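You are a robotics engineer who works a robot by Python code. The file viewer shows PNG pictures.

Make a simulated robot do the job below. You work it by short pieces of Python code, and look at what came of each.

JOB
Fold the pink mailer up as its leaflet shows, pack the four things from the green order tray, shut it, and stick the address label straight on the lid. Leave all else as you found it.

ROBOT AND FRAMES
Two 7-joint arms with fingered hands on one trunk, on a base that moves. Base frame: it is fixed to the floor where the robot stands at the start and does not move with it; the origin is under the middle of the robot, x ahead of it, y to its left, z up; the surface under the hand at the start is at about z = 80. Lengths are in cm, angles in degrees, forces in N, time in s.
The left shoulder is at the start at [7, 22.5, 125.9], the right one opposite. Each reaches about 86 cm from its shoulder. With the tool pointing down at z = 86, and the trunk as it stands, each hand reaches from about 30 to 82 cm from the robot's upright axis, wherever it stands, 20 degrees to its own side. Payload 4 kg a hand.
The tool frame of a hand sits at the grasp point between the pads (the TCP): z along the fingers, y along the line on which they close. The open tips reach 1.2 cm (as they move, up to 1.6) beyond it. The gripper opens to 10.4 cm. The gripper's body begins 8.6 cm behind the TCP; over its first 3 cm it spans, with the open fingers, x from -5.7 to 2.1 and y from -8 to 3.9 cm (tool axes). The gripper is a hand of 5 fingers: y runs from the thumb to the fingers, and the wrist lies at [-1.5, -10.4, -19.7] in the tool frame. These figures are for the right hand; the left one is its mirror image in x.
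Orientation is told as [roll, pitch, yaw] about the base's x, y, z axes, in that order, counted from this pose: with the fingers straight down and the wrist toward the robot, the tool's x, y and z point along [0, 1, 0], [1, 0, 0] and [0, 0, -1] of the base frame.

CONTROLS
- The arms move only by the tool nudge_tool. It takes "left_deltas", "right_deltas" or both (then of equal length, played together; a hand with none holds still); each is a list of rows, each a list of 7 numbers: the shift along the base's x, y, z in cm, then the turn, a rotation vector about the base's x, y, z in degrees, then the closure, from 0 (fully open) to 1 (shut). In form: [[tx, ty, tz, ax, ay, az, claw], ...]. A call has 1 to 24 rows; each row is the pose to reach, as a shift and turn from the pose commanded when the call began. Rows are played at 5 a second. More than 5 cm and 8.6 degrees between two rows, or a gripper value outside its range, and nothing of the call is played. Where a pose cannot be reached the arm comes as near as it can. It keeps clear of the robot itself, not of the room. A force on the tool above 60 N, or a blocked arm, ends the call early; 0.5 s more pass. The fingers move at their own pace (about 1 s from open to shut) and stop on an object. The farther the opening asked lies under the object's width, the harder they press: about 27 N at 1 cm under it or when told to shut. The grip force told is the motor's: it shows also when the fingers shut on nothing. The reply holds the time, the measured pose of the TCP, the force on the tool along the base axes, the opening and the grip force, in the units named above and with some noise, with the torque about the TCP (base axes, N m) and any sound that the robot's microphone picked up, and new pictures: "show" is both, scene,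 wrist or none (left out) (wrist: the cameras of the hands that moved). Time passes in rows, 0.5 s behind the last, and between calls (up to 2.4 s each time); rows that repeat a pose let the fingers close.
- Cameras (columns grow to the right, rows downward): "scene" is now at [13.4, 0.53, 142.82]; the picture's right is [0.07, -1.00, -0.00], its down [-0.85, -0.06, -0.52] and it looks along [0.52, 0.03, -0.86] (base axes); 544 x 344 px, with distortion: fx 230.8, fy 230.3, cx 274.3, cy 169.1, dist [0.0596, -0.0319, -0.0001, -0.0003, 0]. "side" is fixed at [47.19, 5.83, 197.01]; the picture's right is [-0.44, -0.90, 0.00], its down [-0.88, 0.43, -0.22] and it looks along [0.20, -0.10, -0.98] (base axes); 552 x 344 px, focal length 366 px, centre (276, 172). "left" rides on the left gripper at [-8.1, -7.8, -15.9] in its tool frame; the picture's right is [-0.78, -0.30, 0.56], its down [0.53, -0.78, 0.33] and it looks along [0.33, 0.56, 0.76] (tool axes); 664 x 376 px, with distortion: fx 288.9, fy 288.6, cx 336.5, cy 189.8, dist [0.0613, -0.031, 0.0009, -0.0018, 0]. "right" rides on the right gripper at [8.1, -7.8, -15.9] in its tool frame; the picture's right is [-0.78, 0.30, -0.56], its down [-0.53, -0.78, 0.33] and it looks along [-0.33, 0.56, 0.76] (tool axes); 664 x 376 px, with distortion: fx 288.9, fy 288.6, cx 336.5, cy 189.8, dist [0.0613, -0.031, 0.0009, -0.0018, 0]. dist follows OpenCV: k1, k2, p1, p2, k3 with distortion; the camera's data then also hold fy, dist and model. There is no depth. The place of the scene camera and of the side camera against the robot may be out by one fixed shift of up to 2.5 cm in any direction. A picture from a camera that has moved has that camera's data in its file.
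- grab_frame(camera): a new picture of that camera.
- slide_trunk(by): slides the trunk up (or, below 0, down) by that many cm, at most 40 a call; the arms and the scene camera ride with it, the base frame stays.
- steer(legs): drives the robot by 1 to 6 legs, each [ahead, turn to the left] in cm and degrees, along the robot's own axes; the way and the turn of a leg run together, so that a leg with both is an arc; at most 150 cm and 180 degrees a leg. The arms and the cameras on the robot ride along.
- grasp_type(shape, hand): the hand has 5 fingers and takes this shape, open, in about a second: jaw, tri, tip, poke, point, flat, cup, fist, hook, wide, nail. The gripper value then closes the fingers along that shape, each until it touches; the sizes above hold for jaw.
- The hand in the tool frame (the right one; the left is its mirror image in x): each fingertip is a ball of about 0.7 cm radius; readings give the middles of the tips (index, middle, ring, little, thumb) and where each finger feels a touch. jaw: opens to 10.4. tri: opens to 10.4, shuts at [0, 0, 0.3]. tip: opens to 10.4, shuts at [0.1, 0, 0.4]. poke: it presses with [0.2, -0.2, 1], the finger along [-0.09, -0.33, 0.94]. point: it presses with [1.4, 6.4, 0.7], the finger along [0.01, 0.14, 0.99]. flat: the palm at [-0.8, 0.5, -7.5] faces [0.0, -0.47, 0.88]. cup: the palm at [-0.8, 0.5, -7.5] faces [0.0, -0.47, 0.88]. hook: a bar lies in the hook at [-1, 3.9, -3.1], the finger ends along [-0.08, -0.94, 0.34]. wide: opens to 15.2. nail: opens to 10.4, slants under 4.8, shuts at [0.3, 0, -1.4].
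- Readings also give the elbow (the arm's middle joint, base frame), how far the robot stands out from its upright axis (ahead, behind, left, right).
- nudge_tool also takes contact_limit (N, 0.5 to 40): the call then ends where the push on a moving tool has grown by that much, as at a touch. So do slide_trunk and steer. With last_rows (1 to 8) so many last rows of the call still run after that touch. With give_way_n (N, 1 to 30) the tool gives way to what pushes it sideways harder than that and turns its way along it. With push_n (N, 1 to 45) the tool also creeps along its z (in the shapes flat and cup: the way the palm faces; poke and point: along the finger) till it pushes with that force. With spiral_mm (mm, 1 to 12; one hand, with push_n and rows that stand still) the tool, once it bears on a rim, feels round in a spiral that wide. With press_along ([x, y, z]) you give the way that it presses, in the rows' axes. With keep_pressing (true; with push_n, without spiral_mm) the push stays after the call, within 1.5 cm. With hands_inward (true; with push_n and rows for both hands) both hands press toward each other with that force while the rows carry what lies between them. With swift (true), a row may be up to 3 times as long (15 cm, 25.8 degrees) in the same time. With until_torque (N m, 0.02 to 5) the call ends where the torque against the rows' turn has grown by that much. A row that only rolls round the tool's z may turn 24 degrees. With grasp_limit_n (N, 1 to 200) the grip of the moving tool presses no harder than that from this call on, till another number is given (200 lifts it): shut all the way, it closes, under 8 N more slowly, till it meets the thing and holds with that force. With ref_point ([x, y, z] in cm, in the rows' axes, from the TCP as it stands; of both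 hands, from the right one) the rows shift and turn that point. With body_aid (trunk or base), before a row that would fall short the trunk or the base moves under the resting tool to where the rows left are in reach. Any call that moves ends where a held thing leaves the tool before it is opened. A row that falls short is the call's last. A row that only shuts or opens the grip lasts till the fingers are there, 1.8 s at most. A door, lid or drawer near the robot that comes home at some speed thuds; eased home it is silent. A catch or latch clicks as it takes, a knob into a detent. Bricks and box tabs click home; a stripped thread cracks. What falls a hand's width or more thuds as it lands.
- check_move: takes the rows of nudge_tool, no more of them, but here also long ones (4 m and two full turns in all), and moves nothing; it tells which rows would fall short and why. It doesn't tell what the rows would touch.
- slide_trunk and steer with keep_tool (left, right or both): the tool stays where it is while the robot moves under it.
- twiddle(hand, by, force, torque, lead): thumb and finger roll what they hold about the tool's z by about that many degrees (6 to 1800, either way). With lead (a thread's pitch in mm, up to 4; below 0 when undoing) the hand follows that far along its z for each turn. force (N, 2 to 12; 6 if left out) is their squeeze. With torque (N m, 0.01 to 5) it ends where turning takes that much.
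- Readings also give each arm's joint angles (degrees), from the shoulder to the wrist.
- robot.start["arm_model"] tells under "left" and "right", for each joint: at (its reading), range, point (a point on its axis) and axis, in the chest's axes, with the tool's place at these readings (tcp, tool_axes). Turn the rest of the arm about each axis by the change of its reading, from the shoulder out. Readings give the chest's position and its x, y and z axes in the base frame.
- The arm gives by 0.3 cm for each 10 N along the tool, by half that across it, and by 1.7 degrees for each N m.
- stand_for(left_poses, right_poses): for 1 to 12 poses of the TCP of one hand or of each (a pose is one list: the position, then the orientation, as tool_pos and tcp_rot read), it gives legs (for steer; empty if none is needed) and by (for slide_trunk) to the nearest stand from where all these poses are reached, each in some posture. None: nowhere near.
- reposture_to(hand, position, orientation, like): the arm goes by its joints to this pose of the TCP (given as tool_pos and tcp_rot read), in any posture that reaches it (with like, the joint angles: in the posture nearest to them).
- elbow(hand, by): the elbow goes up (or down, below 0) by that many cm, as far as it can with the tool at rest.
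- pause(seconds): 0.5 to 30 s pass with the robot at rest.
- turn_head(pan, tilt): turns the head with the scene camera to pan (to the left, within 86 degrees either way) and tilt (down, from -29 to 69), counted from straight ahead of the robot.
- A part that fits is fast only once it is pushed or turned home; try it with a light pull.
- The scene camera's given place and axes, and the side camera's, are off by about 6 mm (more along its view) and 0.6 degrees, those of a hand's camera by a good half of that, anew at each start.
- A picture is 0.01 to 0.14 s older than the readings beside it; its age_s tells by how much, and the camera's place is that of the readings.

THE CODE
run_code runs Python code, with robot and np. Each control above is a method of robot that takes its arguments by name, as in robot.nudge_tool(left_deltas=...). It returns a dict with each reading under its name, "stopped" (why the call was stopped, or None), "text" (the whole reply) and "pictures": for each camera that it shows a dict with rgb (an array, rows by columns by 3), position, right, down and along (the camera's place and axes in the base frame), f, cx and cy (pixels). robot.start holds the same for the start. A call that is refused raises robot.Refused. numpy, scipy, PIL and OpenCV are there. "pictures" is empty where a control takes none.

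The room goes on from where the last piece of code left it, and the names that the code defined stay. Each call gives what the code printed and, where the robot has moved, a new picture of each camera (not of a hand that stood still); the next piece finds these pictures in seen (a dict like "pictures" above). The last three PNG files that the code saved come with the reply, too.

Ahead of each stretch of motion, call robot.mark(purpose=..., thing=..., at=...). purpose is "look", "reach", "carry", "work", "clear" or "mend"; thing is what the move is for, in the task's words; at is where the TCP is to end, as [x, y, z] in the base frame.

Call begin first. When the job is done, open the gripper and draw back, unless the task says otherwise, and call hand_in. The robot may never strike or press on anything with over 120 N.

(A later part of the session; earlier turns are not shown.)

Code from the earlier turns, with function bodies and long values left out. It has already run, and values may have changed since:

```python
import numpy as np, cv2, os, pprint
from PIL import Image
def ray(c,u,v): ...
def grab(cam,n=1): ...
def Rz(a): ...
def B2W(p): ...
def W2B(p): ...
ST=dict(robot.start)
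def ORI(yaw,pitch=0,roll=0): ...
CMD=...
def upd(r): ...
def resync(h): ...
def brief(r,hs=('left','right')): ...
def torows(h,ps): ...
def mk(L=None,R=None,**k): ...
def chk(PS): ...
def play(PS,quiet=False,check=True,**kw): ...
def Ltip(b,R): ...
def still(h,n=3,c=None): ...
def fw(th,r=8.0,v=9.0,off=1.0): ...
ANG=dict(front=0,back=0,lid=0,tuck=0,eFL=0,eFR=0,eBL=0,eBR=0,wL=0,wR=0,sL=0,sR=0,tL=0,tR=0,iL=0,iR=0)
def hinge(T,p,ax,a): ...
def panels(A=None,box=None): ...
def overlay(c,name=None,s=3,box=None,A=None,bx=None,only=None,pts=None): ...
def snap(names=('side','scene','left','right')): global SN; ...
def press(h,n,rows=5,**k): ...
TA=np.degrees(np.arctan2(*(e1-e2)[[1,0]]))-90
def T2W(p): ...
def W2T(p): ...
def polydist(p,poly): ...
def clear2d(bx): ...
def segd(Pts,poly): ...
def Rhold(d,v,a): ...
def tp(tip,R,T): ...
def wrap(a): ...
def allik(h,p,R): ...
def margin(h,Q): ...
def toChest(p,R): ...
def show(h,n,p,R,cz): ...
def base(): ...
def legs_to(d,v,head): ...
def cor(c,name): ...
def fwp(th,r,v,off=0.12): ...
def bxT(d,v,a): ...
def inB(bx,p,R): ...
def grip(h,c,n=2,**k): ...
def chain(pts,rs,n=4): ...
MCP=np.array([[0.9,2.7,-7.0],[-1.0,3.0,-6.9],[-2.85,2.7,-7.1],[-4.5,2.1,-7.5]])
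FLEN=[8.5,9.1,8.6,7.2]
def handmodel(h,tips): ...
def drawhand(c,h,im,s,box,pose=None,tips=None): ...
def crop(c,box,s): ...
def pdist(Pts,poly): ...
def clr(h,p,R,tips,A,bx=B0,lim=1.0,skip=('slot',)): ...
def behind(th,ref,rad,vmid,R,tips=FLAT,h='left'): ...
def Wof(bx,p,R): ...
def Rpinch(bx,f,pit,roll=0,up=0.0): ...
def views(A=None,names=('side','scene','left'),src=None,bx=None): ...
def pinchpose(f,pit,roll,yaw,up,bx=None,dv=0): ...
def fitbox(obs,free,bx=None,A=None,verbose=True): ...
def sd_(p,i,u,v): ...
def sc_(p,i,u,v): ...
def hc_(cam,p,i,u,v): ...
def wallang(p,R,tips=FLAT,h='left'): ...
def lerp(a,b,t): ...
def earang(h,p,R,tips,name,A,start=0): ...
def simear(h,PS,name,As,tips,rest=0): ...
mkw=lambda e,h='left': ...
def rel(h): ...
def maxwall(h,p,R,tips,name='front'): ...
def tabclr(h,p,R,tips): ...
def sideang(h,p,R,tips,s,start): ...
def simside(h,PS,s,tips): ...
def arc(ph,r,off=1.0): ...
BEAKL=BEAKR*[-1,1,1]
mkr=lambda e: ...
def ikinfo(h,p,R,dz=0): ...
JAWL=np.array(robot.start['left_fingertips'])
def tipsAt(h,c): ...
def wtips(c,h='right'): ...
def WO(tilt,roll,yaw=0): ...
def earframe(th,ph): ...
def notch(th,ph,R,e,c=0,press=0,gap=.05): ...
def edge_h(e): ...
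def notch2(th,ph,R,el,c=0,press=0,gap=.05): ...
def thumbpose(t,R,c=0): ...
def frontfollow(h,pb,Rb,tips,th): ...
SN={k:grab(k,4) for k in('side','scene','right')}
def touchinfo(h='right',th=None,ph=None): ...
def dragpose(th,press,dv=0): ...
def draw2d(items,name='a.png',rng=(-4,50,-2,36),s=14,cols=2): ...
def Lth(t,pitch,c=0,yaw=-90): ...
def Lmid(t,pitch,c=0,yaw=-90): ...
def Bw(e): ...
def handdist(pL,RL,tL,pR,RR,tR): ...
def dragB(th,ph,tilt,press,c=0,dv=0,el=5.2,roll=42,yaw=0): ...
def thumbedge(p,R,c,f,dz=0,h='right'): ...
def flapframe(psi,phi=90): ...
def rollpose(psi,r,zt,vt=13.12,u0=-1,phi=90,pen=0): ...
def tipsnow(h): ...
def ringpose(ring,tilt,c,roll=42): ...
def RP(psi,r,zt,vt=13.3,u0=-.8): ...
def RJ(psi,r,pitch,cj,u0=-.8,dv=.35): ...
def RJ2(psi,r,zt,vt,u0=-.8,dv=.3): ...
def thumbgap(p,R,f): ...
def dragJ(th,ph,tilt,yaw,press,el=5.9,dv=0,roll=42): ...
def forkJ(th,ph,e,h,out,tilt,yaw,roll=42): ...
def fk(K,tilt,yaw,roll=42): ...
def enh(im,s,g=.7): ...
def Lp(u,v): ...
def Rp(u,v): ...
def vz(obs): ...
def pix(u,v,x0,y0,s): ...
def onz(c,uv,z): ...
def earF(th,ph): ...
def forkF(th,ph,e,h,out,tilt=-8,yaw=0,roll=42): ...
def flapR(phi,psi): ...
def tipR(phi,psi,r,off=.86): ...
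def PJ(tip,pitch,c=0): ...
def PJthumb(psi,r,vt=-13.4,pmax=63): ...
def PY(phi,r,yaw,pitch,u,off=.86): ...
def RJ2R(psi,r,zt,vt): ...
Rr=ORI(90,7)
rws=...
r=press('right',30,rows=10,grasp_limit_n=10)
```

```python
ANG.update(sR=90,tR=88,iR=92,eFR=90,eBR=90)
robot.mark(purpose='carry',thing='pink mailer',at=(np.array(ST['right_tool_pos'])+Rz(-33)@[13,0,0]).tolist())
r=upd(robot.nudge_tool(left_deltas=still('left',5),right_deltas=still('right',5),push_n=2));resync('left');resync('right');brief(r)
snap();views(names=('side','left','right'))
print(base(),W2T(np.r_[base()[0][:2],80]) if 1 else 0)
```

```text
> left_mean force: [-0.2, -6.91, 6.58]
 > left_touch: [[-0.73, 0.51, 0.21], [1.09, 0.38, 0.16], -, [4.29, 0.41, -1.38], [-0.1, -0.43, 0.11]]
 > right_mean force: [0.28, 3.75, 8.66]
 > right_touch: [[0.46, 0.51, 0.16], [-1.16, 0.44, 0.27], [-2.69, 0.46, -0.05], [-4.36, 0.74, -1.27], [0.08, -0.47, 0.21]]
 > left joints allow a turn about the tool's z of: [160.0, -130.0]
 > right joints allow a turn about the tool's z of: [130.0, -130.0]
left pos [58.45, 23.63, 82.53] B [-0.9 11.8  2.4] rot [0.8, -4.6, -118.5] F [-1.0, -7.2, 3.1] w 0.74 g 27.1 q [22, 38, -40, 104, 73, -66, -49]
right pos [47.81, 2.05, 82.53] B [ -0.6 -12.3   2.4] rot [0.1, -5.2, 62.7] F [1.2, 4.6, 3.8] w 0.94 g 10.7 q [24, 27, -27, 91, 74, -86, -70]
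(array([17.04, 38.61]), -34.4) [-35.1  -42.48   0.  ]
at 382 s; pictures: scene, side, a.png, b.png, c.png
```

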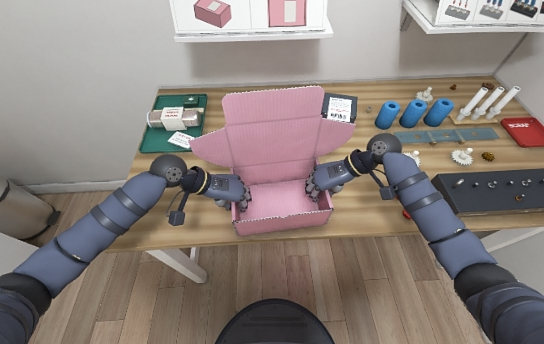

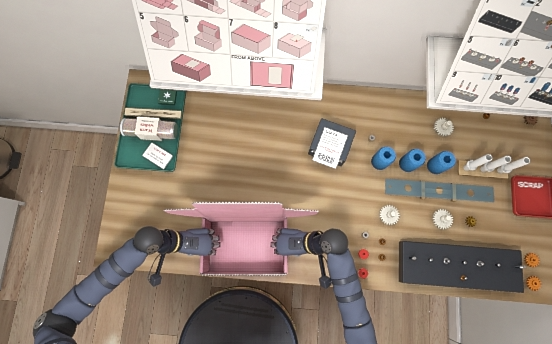

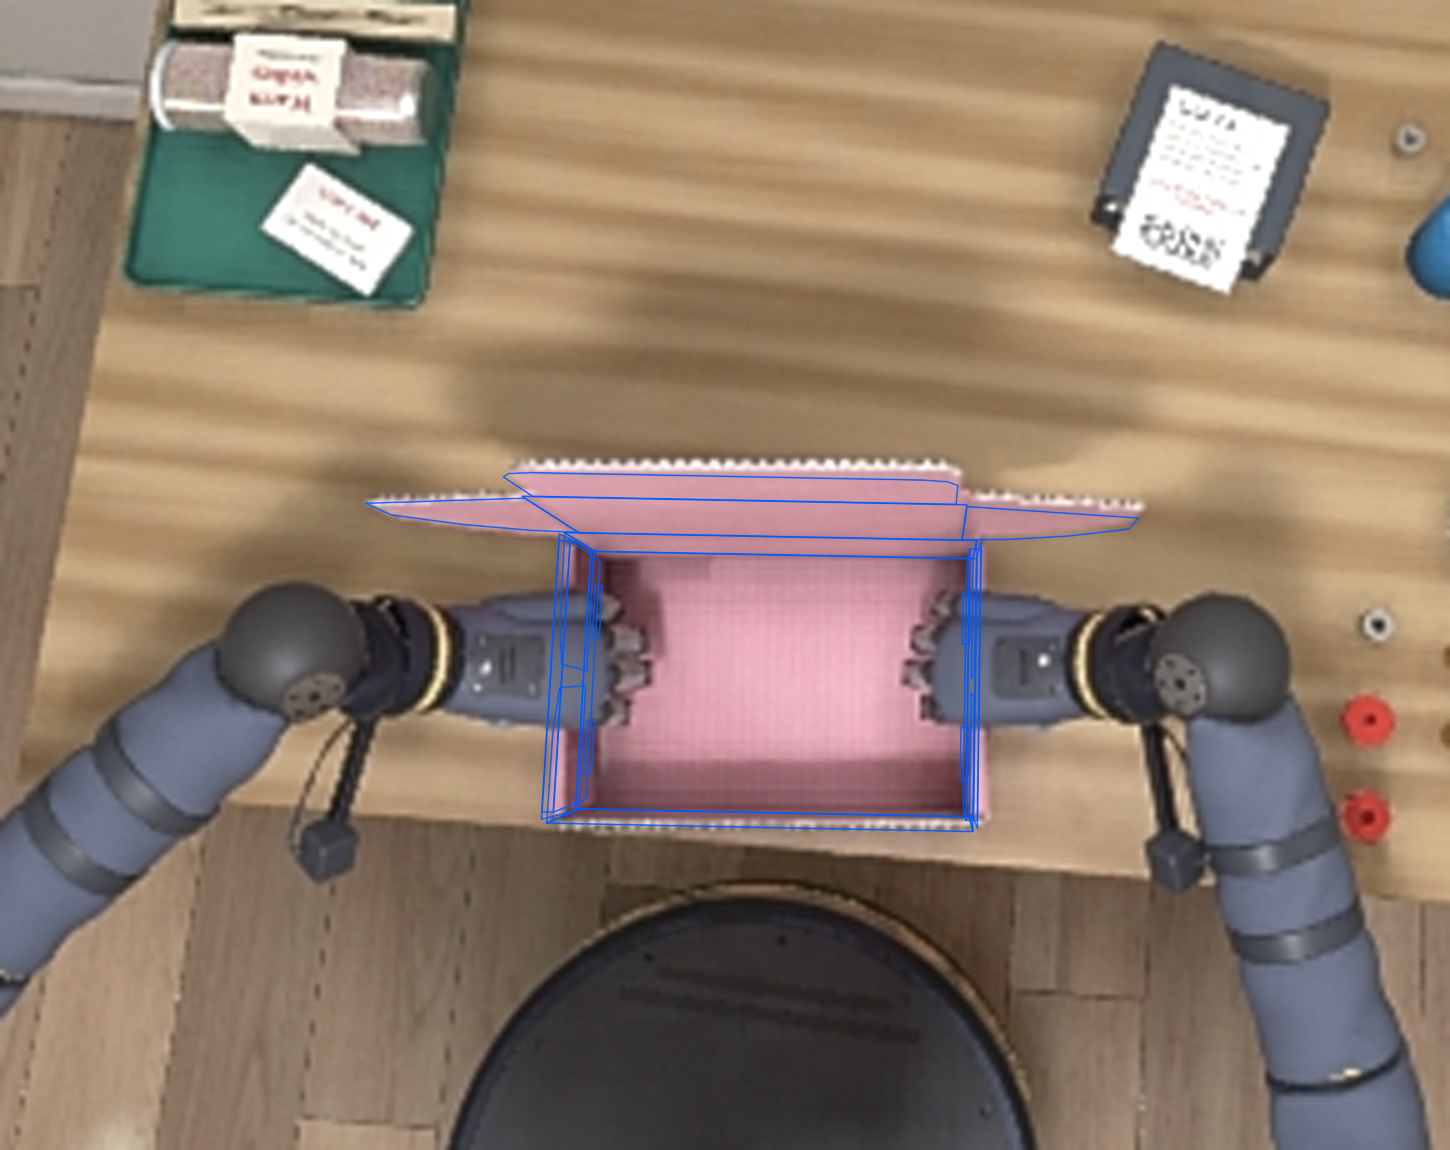

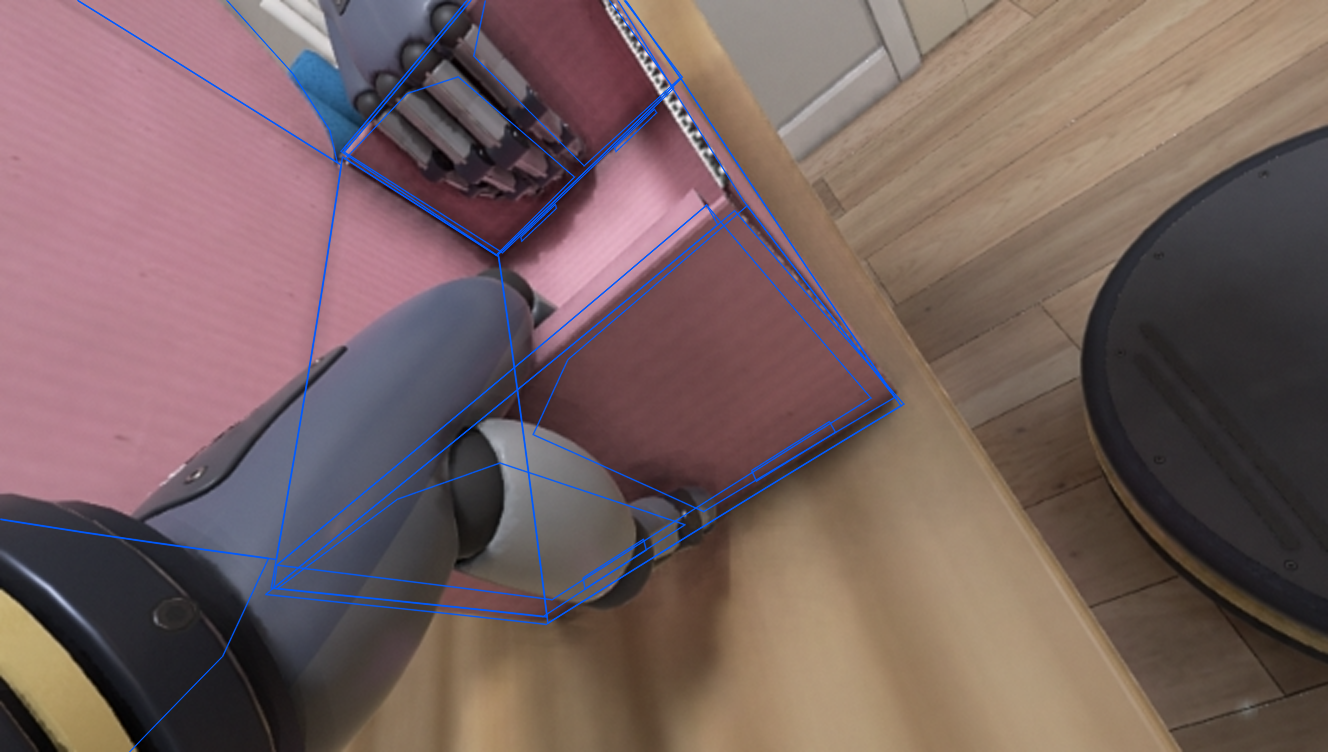

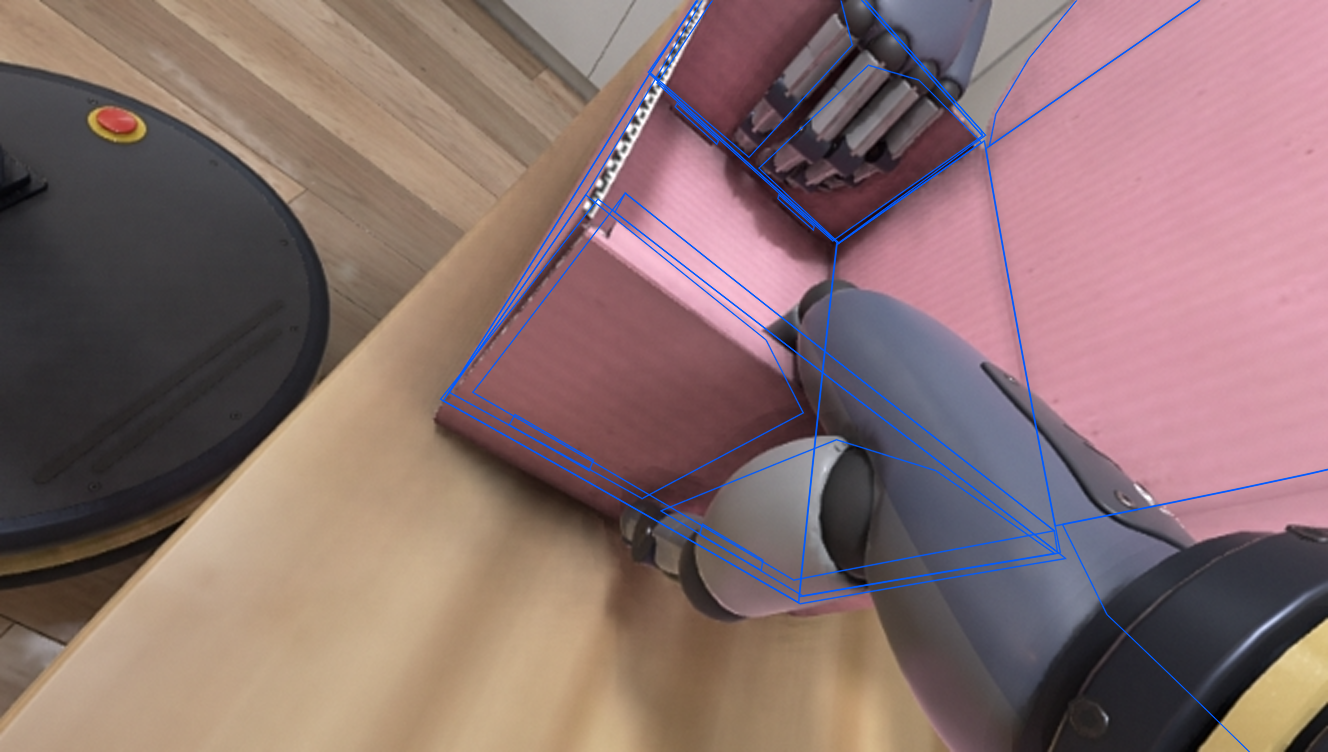

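```python
def rigid(dp,da,inw=0):
    out={}
    for h,s in(('left',1),('right',-1)):
        p,R,c=CMD[h];pb=W2B(p)-[0,s*inw,0];out[h]=[(B2W(Rz(da)@pb+dp),Rz(da)@R,c)]
    return out
g=rigid(np.array([0,0,.7]),0,.15);g2=rigid(np.array([-1.2,-1.5,.9]),-8,.15)
r=play(mk(L=g['left']+g2['left'],R=g['right']+g2['right'],v=1,wv=2),grasp_limit_n=20)
r=upd(robot.steer(legs=[[13.5,4]]));resync('left');resync('right');brief(r)
print(base(),W2T(np.r_[base()[0][:2],80]),[W2T(np.array(ST[h+'_tool_pos'])) for h in('left','right')])
snap()
```

```text
7 rows: every row is in reach
 > left_touch: [[-0.7, 0.43, 0.29], [1.22, 0.41, 0.21], [2.74, 0.33, -0.09], [4.42, 0.3, -1.18], [-0.15, -0.48, 0.24]]
 > right_touch: [[0.53, 0.34, 0.15], [-1.1, 0.56, 0.19], [-2.74, 0.53, -0.04], [-4.25, 0.74, -1.21], [0.13, -0.55, 0.25]]
 > left joints allow a turn about the tool's z of: [150.0, -140.0]
 > right joints allow a turn about the tool's z of: [120.0, -150.0]
left pos [58.16, 22.05, 83.06] B [-0.5 10.2  2.9] rot [-0.3, -5.2, -126.4] F [0.3, 0.6, -1.0] w 0.67 g 19.9 q [26, 35, -42, 100, 77, -71, -56]
right pos [44.53, 2.45, 83.42] B [ -3.7 -13.4   3.3] rot [0.8, -5.2, 54.4] F [-1.1, -0.3, -0.5] w 0.68 g 19.9 q [16, 31, -22, 101, 73, -83, -61]
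 > left_touch: [[-0.48, 0.41, 0.18], [1.08, 0.29, 0.16], [2.71, 0.29, -0.13], [4.4, 0.37, -1.2], [-0.08, -0.63, 0.29]]
 > right_touch: [[0.67, 0.35, 0.2], [-1.11, 0.52, 0.17], [-2.79, 0.53, 0.01], [-4.33, 0.68, -1.28], [0.1, -0.55, 0.31]]
left pos [70.65, 17.94, 82.99] B [12.5 12.2  2.8] rot [-0.4, -5.2, -122.5] F [0.2, 0.5, 0.1] w 0.72 g 20.1 q [26, 35, -42, 100, 78, -71, -56]
right pos [58.51, -2.73, 83.43] B [ 11.1 -11.7   3.3] rot [0.8, -5.1, 58.3] F [0.2, -1.4, -0.6] w 0.75 g 20.2 q [16, 31, -22, 101, 73, -83, -61]
(array([28.7 , 32.02]), -30.3) [-21.71 -42.25   0.  ] [array([ 21.6 , -33.16,   2.99]), array([ 21.6 , -57.13,   3.43])]
at 386 s; pictures: scene, right, left, side
```

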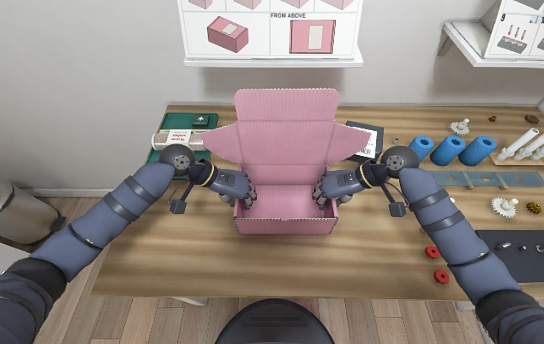

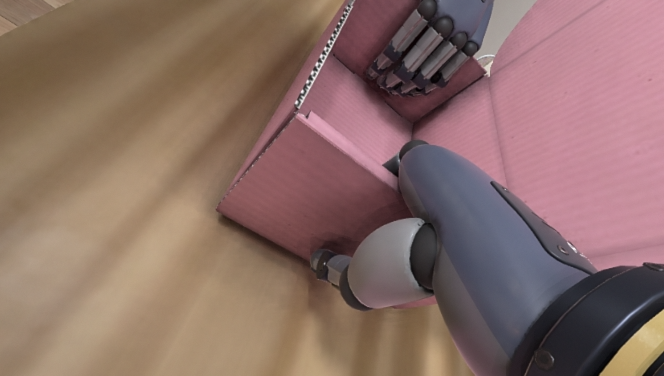

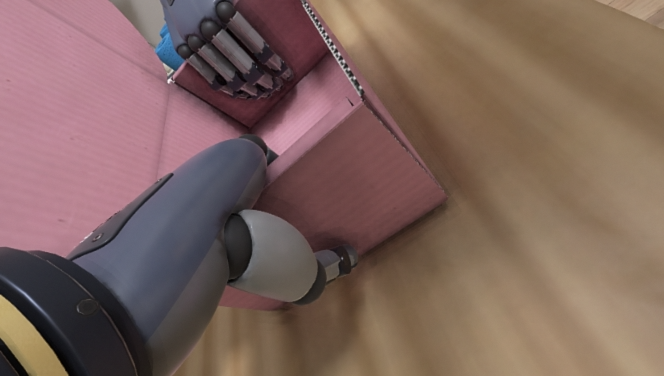

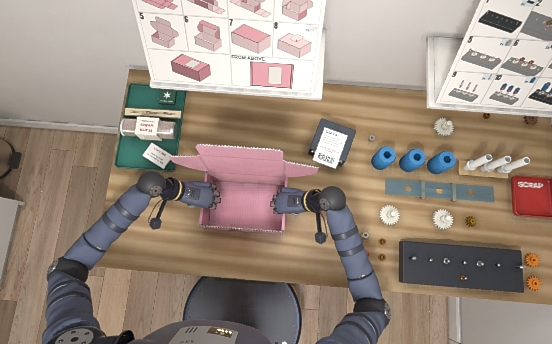

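```python
snap()
BOX={'o':T2W([22.4,-45,1.0]),'a':TA-0.5}
views()
```

```text
at 386 s; pictures: a.png, b.png, c.png
```

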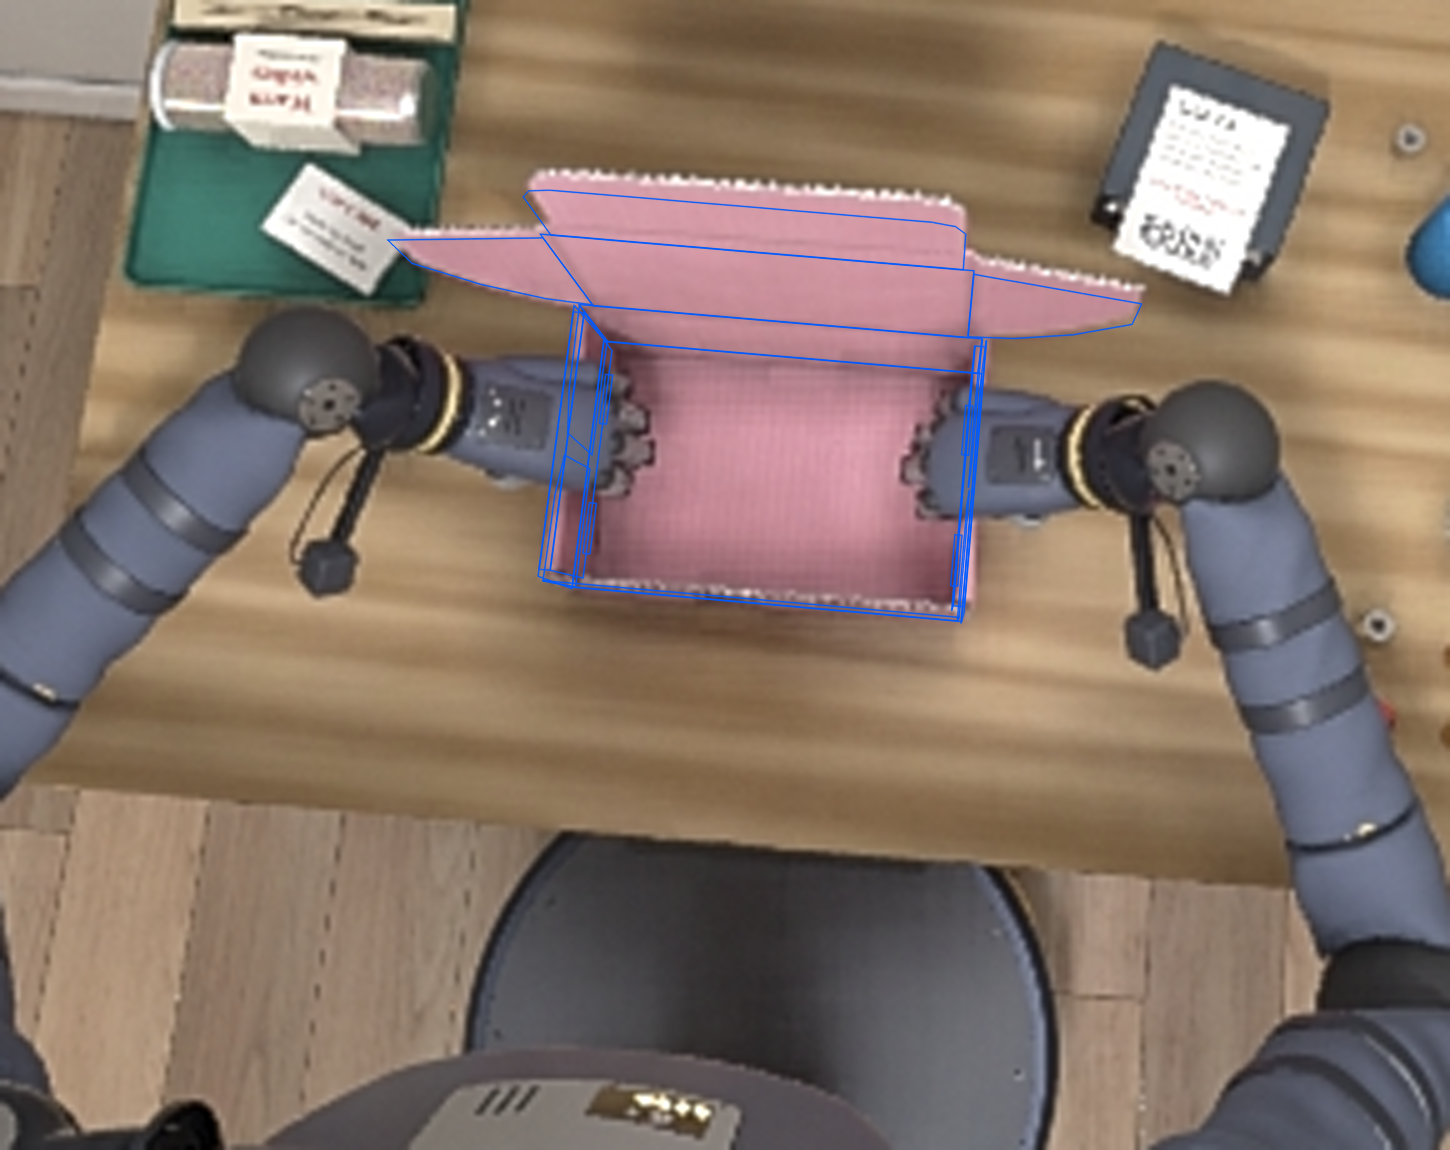

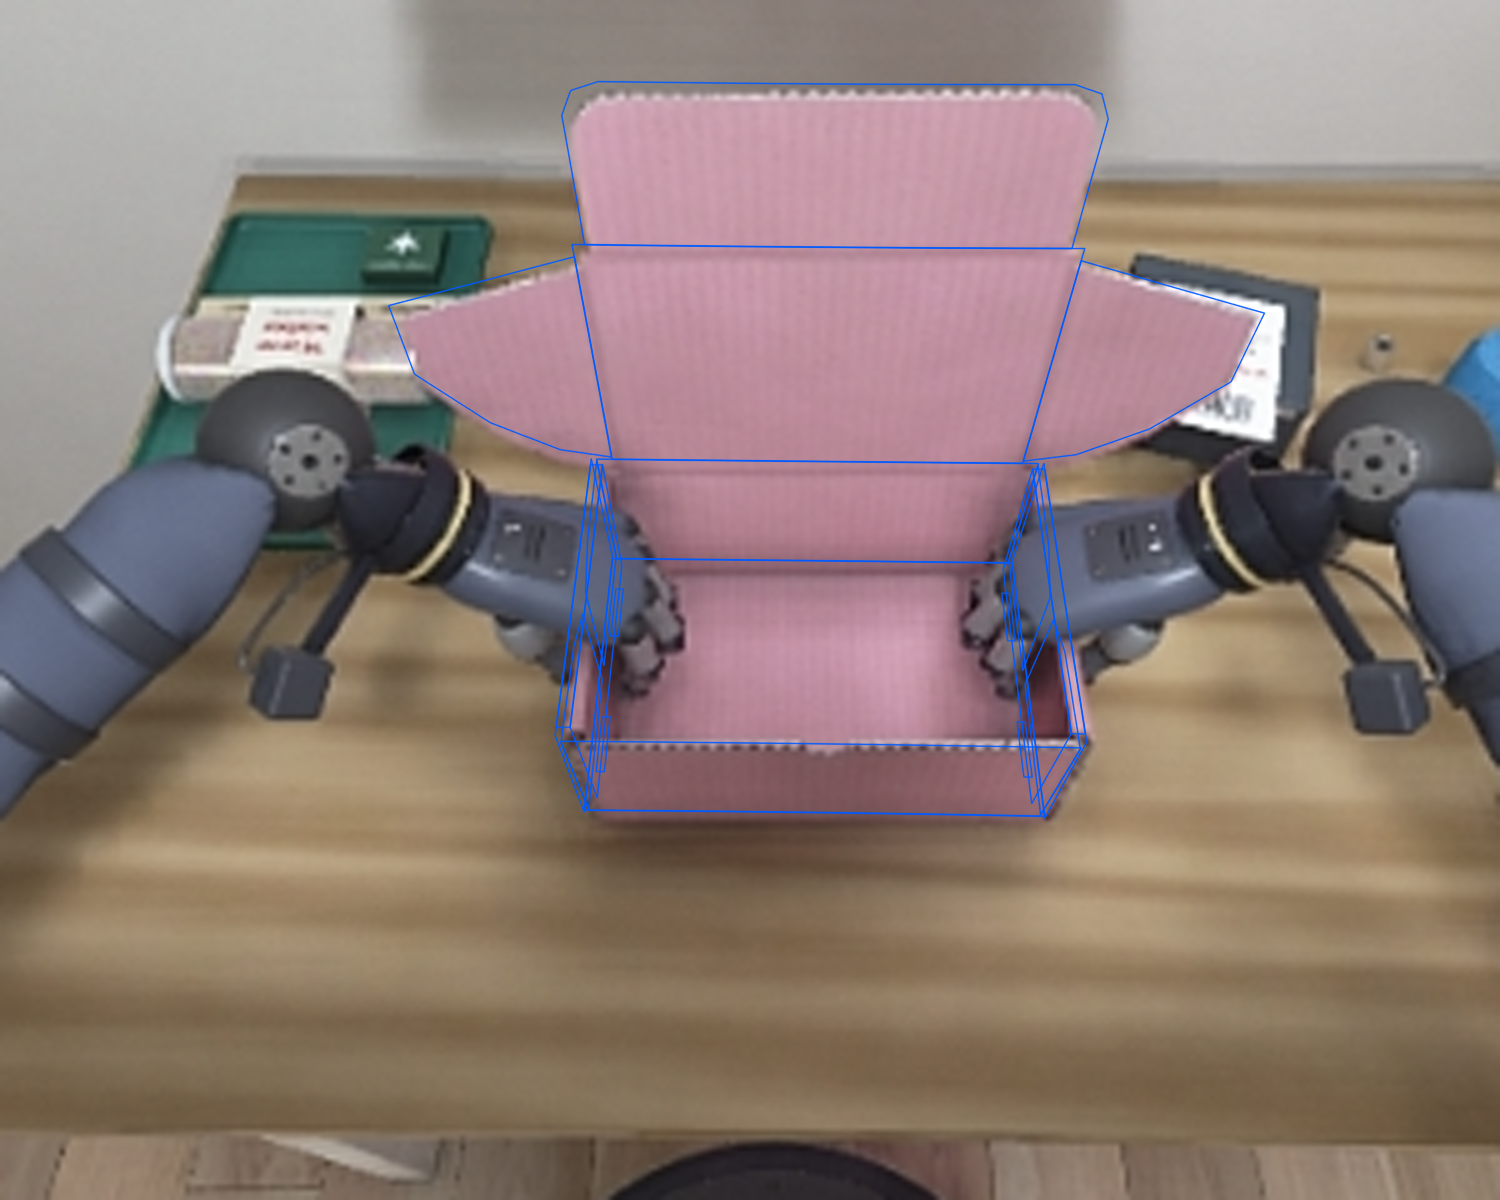

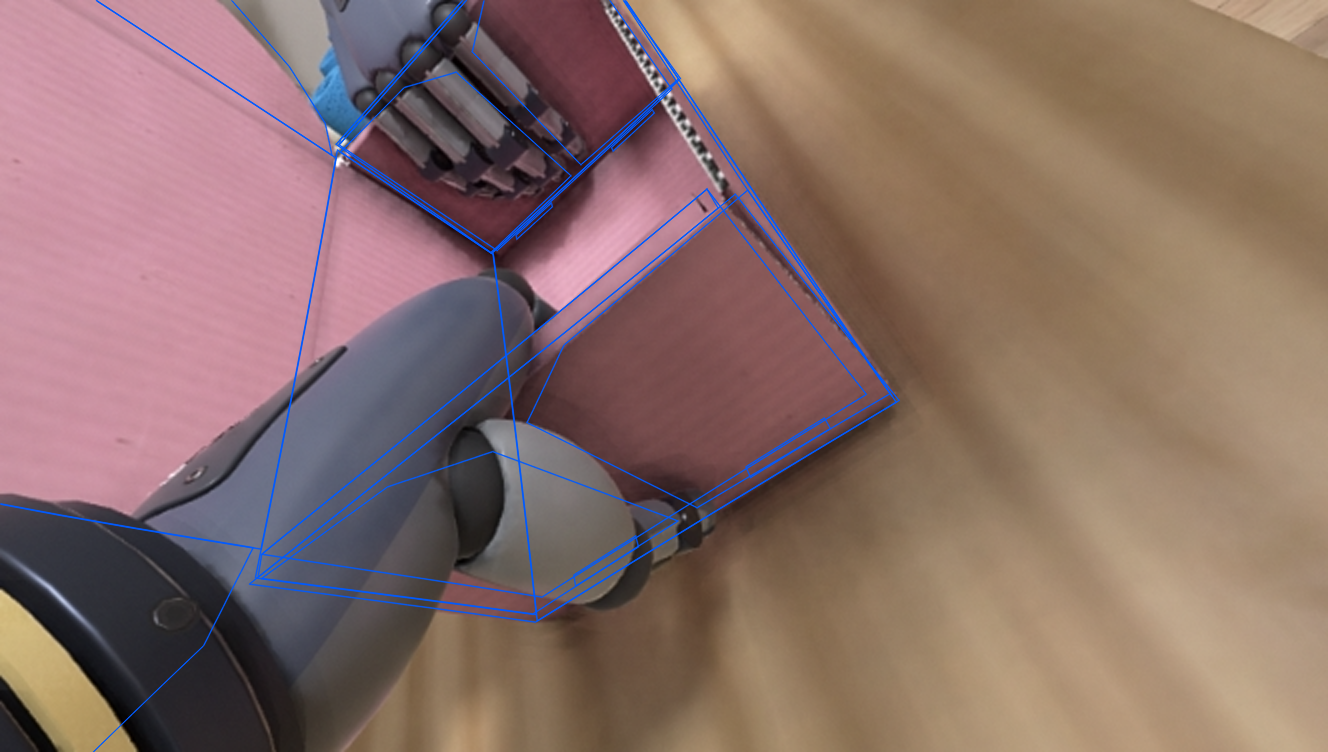

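```python
SD=cor(grab('side',6),'side');SC=cor(grab('scene',6),'scene')
Image.fromarray(enh(SD['rgb'][70:180,100:200],12,.8)).save('a.png')
Image.fromarray(enh(SC['rgb'][100:190,135:235],12,.8)).save('b.png')
Image.fromarray(cv2.resize(SC['rgb'],None,fx=2.5,fy=2.5,interpolation=cv2.INTER_CUBIC)).save('c.png')
print(W2T(SD['position']),W2T(SC['position']))
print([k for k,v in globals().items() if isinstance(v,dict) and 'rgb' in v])
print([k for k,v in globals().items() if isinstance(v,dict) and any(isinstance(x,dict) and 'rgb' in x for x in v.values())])
```

```text
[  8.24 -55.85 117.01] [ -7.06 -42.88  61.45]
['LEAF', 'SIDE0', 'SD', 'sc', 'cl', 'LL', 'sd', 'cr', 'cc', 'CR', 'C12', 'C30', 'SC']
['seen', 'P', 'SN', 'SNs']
at 386 s; pictures: a.png, b.png, c.png
```

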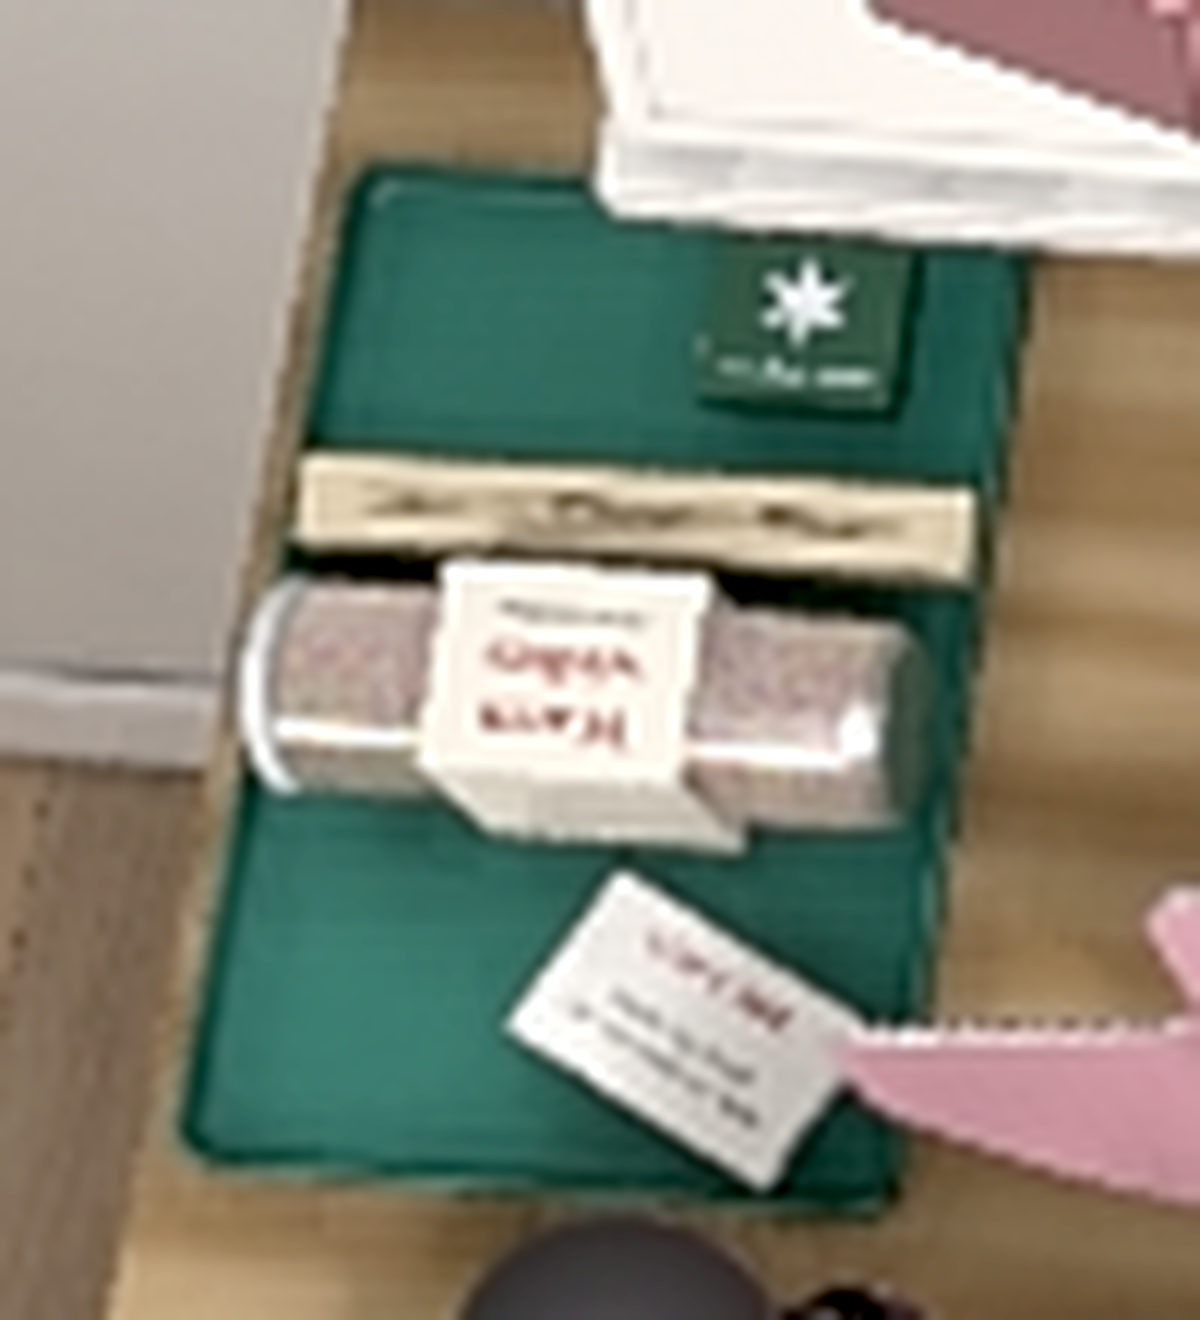

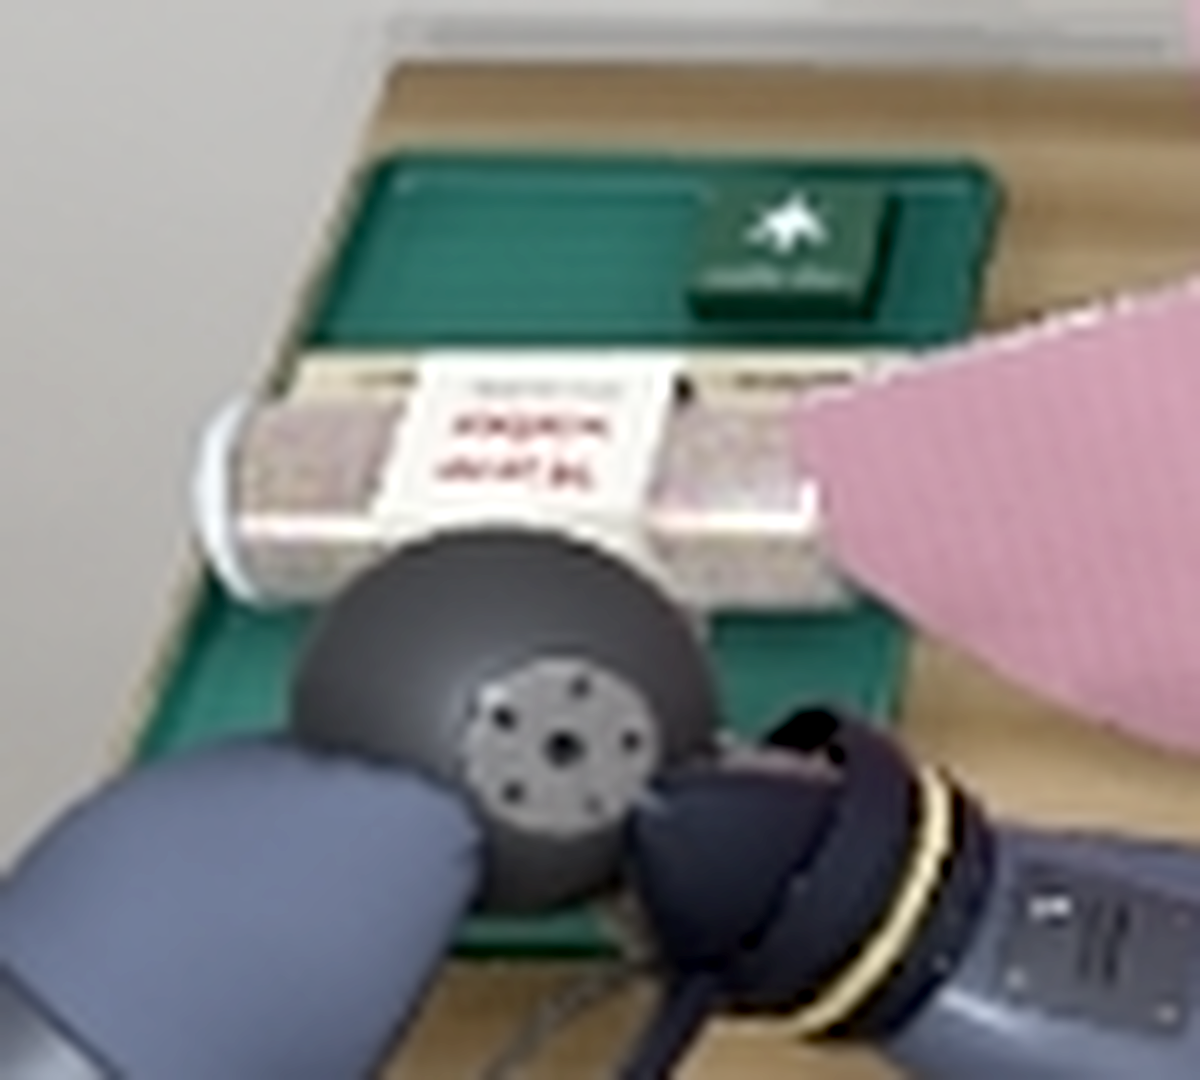

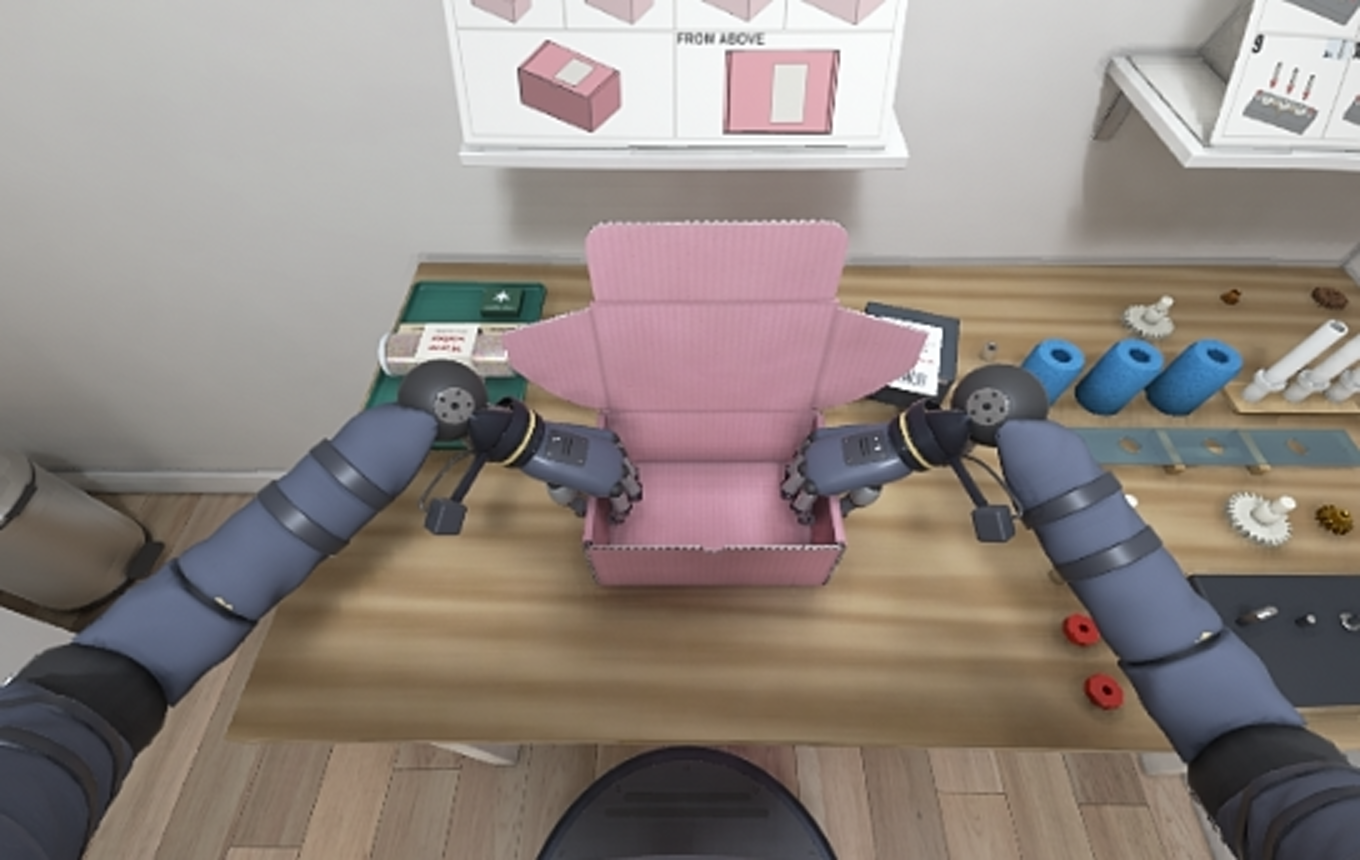

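```python
def sp(u,v): return pix(u,v,100,70,12)
def cp(u,v): return pix(u,v,135,100,12)
def tri2(obs):
    A_=np.zeros((3,3));b=np.zeros(3)
    for c,uv in obs:
        d=ray(c,*uv);d=d/np.linalg.norm(d);M=np.eye(3)-np.outer(d,d);A_+=M;b+=M@c['position']
    X=np.linalg.solve(A_,b)
    e=[np.linalg.norm(np.cross(X-c['position'],ray(c,*uv)/np.linalg.norm(ray(c,*uv)))) for c,uv in obs]
    return X,np.round(e,2)
for n,a,b in [('star',(805,305),(790,225)),('gFL',(700,392),(690,290)),('gFR',(890,405),(865,292)),('lBL',(305,455),(300,352)),('lBR',(975,492),(915,352)),('sBL',(445,562),(425,355)),('sBR',(712,578),(682,360)),('sFL',(420,760),(375,520)),('trayBL',(365,170),(380,155))]:
    X,e=tri2([(SD,sp(*a)),(SC,cp(*b))]);print(n,W2T(X),e)
for n,a,z in[('cardB',(622,872),1.3),('cardL',(507,1025),1.3),('cardF',(765,1190),1.3),('sleeve bot L',(490,835),.4),('sleeve bot R',(745,850),.4),('lFL',(298,545),3),('lFR',(968,582),3),('tumL',(242,690),4),('tumR',(925,720),4),('trayFL',(185,1165),1.5),('trayFR',(895,1218),1.5)]:
    print(n,W2T(onz(SD,sp(*a),z)))
```

```text
star [ 57.69 -15.     1.45] [0.21 0.21]
gFL [ 54.88 -12.45   1.39] [0.24 0.24]
gFR [ 54.92 -17.76   1.34] [0.18 0.18]
lBL [52.21 -1.58  1.28] [0.19 0.19]
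lBR [ 52.61 -19.99   1.08] [0.22 0.22]
sBL [47.79 -7.96  5.71] [0.23 0.23]
sBR [ 47.97 -14.95   5.43] [0.11 0.11]
sFL [42.44 -7.79  4.93] [0.17 0.17]
trayBL [60.95 -1.68  1.15] [0.1 0.1]
cardB [ 40.75 -12.11   1.3 ]
cardL [36.19 -9.65  1.3 ]
cardF [ 32.16 -17.33   1.3 ]
sleeve bot L [41.78 -7.96  0.4 ]
sleeve bot R [ 41.9  -15.07   0.4 ]
lFL [48.88 -2.44  3.  ]
lFR [ 49.25 -20.97   3.  ]
tumL [44.28 -2.1   4.  ]
tumR [ 44.88 -20.65   4.  ]
trayFL [31.59 -1.67  1.5 ]
trayFR [ 31.63 -21.     1.5 ]
at 386 s; pictures: none, as the robot has not moved
```

```python
print(JAWL,BEAKL,MCP,FLEN,sep='\n')
print(ST['left_fingertips'],ST['right_fingertips'])
print({k:ST[k] for k in ST if 'stand' in k or 'chest' in k or 'trunk' in k})
ANG.update(front=88.7,back=88.7)
def boxd(W,lo,hi):
    q=np.maximum(np.array(lo)-W,W-np.array(hi));return np.linalg.norm(np.maximum(q,0),axis=1)+np.minimum(q.max(1),0)
def tumd(W,c):
    "tumbler with axis along y, centre c"
    d1=boxd(W,np.array(c)-[2.8,3.55,2.8],np.array(c)+[2.8,3.55,2.8])
    r=np.hypot(W[:,0]-c[0],W[:,2]-c[2])-2.65;a=np.abs(W[:,1]-c[1])-9.3
    d2=np.hypot(np.maximum(r,0),np.maximum(a,0))+np.minimum(np.maximum(r,a),0)
    return np.minimum(d1,d2)
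def hd(h,p,R,tips,f):
    M,Lb=handmodel(h,tips);d=f(M[:,:3]@R.T+p)-M[:,3];i=d.argmin();return round(float(d[i]),1),str(Lb[i])
def cw(w): return 1-w/10.4
print('tumbler')
for pit in(0,10,15,20,25):
  for u in(1.5,2.2,2.8):
    print(pit,u,clr('left',np.array([u,0,3.8]),ORI(0,pit),tipsAt('left',cw(6.4)),ANG,lim=1.0))
print('long')
for pit in(0,8,15):
  for u,z in((-2.5,1),(-2,2.4),(-1.5,2.4),(-1.5,3)):
    print(pit,u,z,clr('left',np.array([u,0,z]),ORI(0,pit),tipsAt('left',cw(3.4)),ANG,lim=1.0),hd('left',np.array([u,0,z]),ORI(0,pit),tipsAt('left',cw(3.4)),lambda W:tumd(W,[4.8,0,3.0])))
print('flat -90')
for u in(-3,-4,-4.8):
  for v in(-4.5,4):
    print(u,v,clr('left',np.array([u,v,1.3]),ORI(-90,0),tipsAt('left',cw(6.2)),ANG,lim=1.0),hd('left',np.array([u,v,1.3]),ORI(-90,0),tipsAt('left',cw(6.2)),lambda W:tumd(W,[4.8,0,3.0])))
print('long in tray')
for pit in(0,-10,-15):
  for v in(-11,-17,-5.5):
    print(pit,v,hd('left',np.array([51,v,1.4]),ORI(0,pit),tipsAt('left',cw(3.6)),lambda W:tumd(W,[44.9,-11.4,3.1])))
```

```text
[[-0.59  5.75  0.26]
 [ 1.07  5.92  0.36]
 [ 2.75  5.97  0.  ]
 [ 4.24  5.76 -1.93]
 [-0.02 -5.85  0.14]]
[[-0.61  0.08  0.27]
 [ 0.95  0.32  0.37]
 [ 2.79  0.41 -0.03]
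 [ 4.09  0.55 -1.2 ]
 [ 0.19 -0.13  0.12]]
[[ 0.9   2.7  -7.  ]
 [-1.    3.   -6.9 ]
 [-2.85  2.7  -7.1 ]
 [-4.5   2.1  -7.5 ]]
[8.5, 9.1, 8.6, 7.2]
[[-0.57, 0.89, 0.3], [1.19, 0.9, 0.25], [2.75, 0.86, -0.02], [4.38, 0.87, -1.34], [-0.09, -0.96, 0.2]] [[0.59, 0.85, 0.34], [-1.14, 1.01, 0.27], [-2.8, 0.97, 0.1], [-4.37, 1.11, -1.15], [0.09, -0.91, 0.21]]
{'trunk travel left (down, up)': [-73.5, 20.5], 'stands out': [50.7, 27.0, 48.4, 46.7], 'chest position': [28.68, 31.48, 123.9], 'chest axes': [[0.8636, -0.5042, -0.0016], [0.5042, 0.8636, 0.0], [0.0014, -0.0008, 1.0]]}
tumbler
0 1.5 {'back': (-0.1, 'middle')}
0 2.2 {'back': (-0.8, 'middle'), 'lid': (0.9, 'little')}
0 2.8 {'back': (-1.0, 'ring'), 'lid': (0.3, 'middle')}
10 1.5 {'back': (0.6, 'middle')}
10 2.2 {'back': (-0.1, 'middle')}
10 2.8 {'back': (-0.7, 'middle'), 'lid': (0.6, 'middle')}
15 1.5 {}
15 2.2 {'back': (0.3, 'middle'), 'lid': (0.9, 'middle')}
15 2.8 {'back': (-0.3, 'middle'), 'lid': (0.6, 'middle')}
20 1.5 {'front': (0.3, 'wrist')}
20 2.2 {'front': (0.4, 'wrist'), 'back': (0.6, 'middle')}
20 2.8 {'front': (0.6, 'wrist'), 'back': (0.0, 'middle'), 'lid': (0.6, 'middle')}
25 1.5 {'floor': (0.8, 'thumb'), 'front': (-0.5, 'wrist')}
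25 2.2 {'floor': (0.8, 'thumb'), 'front': (-0.6, 'wrist'), 'back': (0.9, 'middle')}
25 2.8 {'floor': (0.8, 'thumb'), 'front': (-0.5, 'wrist'), 'back': (0.3, 'middle'), 'lid': (0.8, 'middle')}
long
0 -2.5 1 {'floor': (-0.6, 'middle'), 'front': (0.1, 'wrist'), 'table': (-0.2, 'middle')} (-1.3, 'middle')
0 -2 2.4 {'floor': (0.8, 'middle')} (-1.3, 'middle')
0 -1.5 2.4 {'floor': (0.8, 'middle')} (-1.8, 'middle')
0 -1.5 3 {} (-1.4, 'middle')
8 -2.5 1 {'floor': (-0.7, 'thumb'), 'front': (-0.8, 'palm'), 'table': (-0.3, 'thumb')} (-0.8, 'middle')
8 -2 2.4 {'floor': (0.7, 'thumb'), 'front': (0.5, 'palm')} (-1.0, 'middle')
8 -1.5 2.4 {'floor': (0.7, 'thumb'), 'front': (0.6, 'wrist')} (-1.3, 'middle')
8 -1.5 3 {} (-1.1, 'middle')
15 -2.5 1 {'floor': (-0.8, 'thumb'), 'front': (-2.1, 'palm'), 'table': (-0.6, 'thumb')} (-0.3, 'middle')
15 -2 2.4 {'floor': (0.5, 'thumb'), 'front': (-0.6, 'palm'), 'table': (0.8, 'thumb')} (-0.6, 'middle')
15 -1.5 2.4 {'floor': (0.5, 'thumb'), 'front': (-0.4, 'palm'), 'table': (0.8, 'thumb')} (-0.8, 'middle')
15 -1.5 3 {'front': (0.1, 'palm')} (-0.8, 'middle')
flat -90
-3 -4.5 {'floor': (-0.3, 'middle'), 'eFR': (0.8, 'middle'), 'iR': (0.4, 'middle'), 'table': (0.0, 'middle')} (0.2, 'little')
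-3 4 {'floor': (-0.3, 'middle'), 'tL': (0.8, 'wrist'), 'iL': (0.8, 'wrist'), 'table': (0.0, 'middle')} (-0.2, 'little')
-4 -4.5 {'floor': (-0.3, 'middle'), 'eFR': (0.8, 'middle'), 'iR': (0.4, 'middle'), 'table': (0.0, 'middle')} (1.2, 'little')
-4 4 {'floor': (-0.3, 'middle'), 'tL': (0.8, 'wrist'), 'iL': (0.8, 'wrist'), 'table': (0.0, 'middle')} (0.8, 'little')
-4.8 -4.5 {'floor': (-0.3, 'middle'), 'front': (0.7, 'palm'), 'eFR': (0.8, 'middle'), 'iR': (0.4, 'middle'), 'table': (0.0, 'middle')} (2.0, 'little')
-4.8 4 {'floor': (-0.3, 'middle'), 'front': (0.7, 'palm'), 'tL': (0.8, 'wrist'), 'iL': (0.8, 'wrist'), 'table': (0.0, 'middle')} (1.6, 'little')
long in tray
0 -11 (-0.7, 'thumb')
0 -17 (0.1, 'thumb')
0 -5.5 (0.1, 'thumb')
-10 -11 (0.2, 'thumb')
-10 -17 (0.4, 'thumb')
-10 -5.5 (0.4, 'thumb')
-15 -11 (0.5, 'thumb')
-15 -17 (0.6, 'thumb')
-15 -5.5 (0.6, 'thumb')
at 386 s; pictures: none, as the robot has not moved
```

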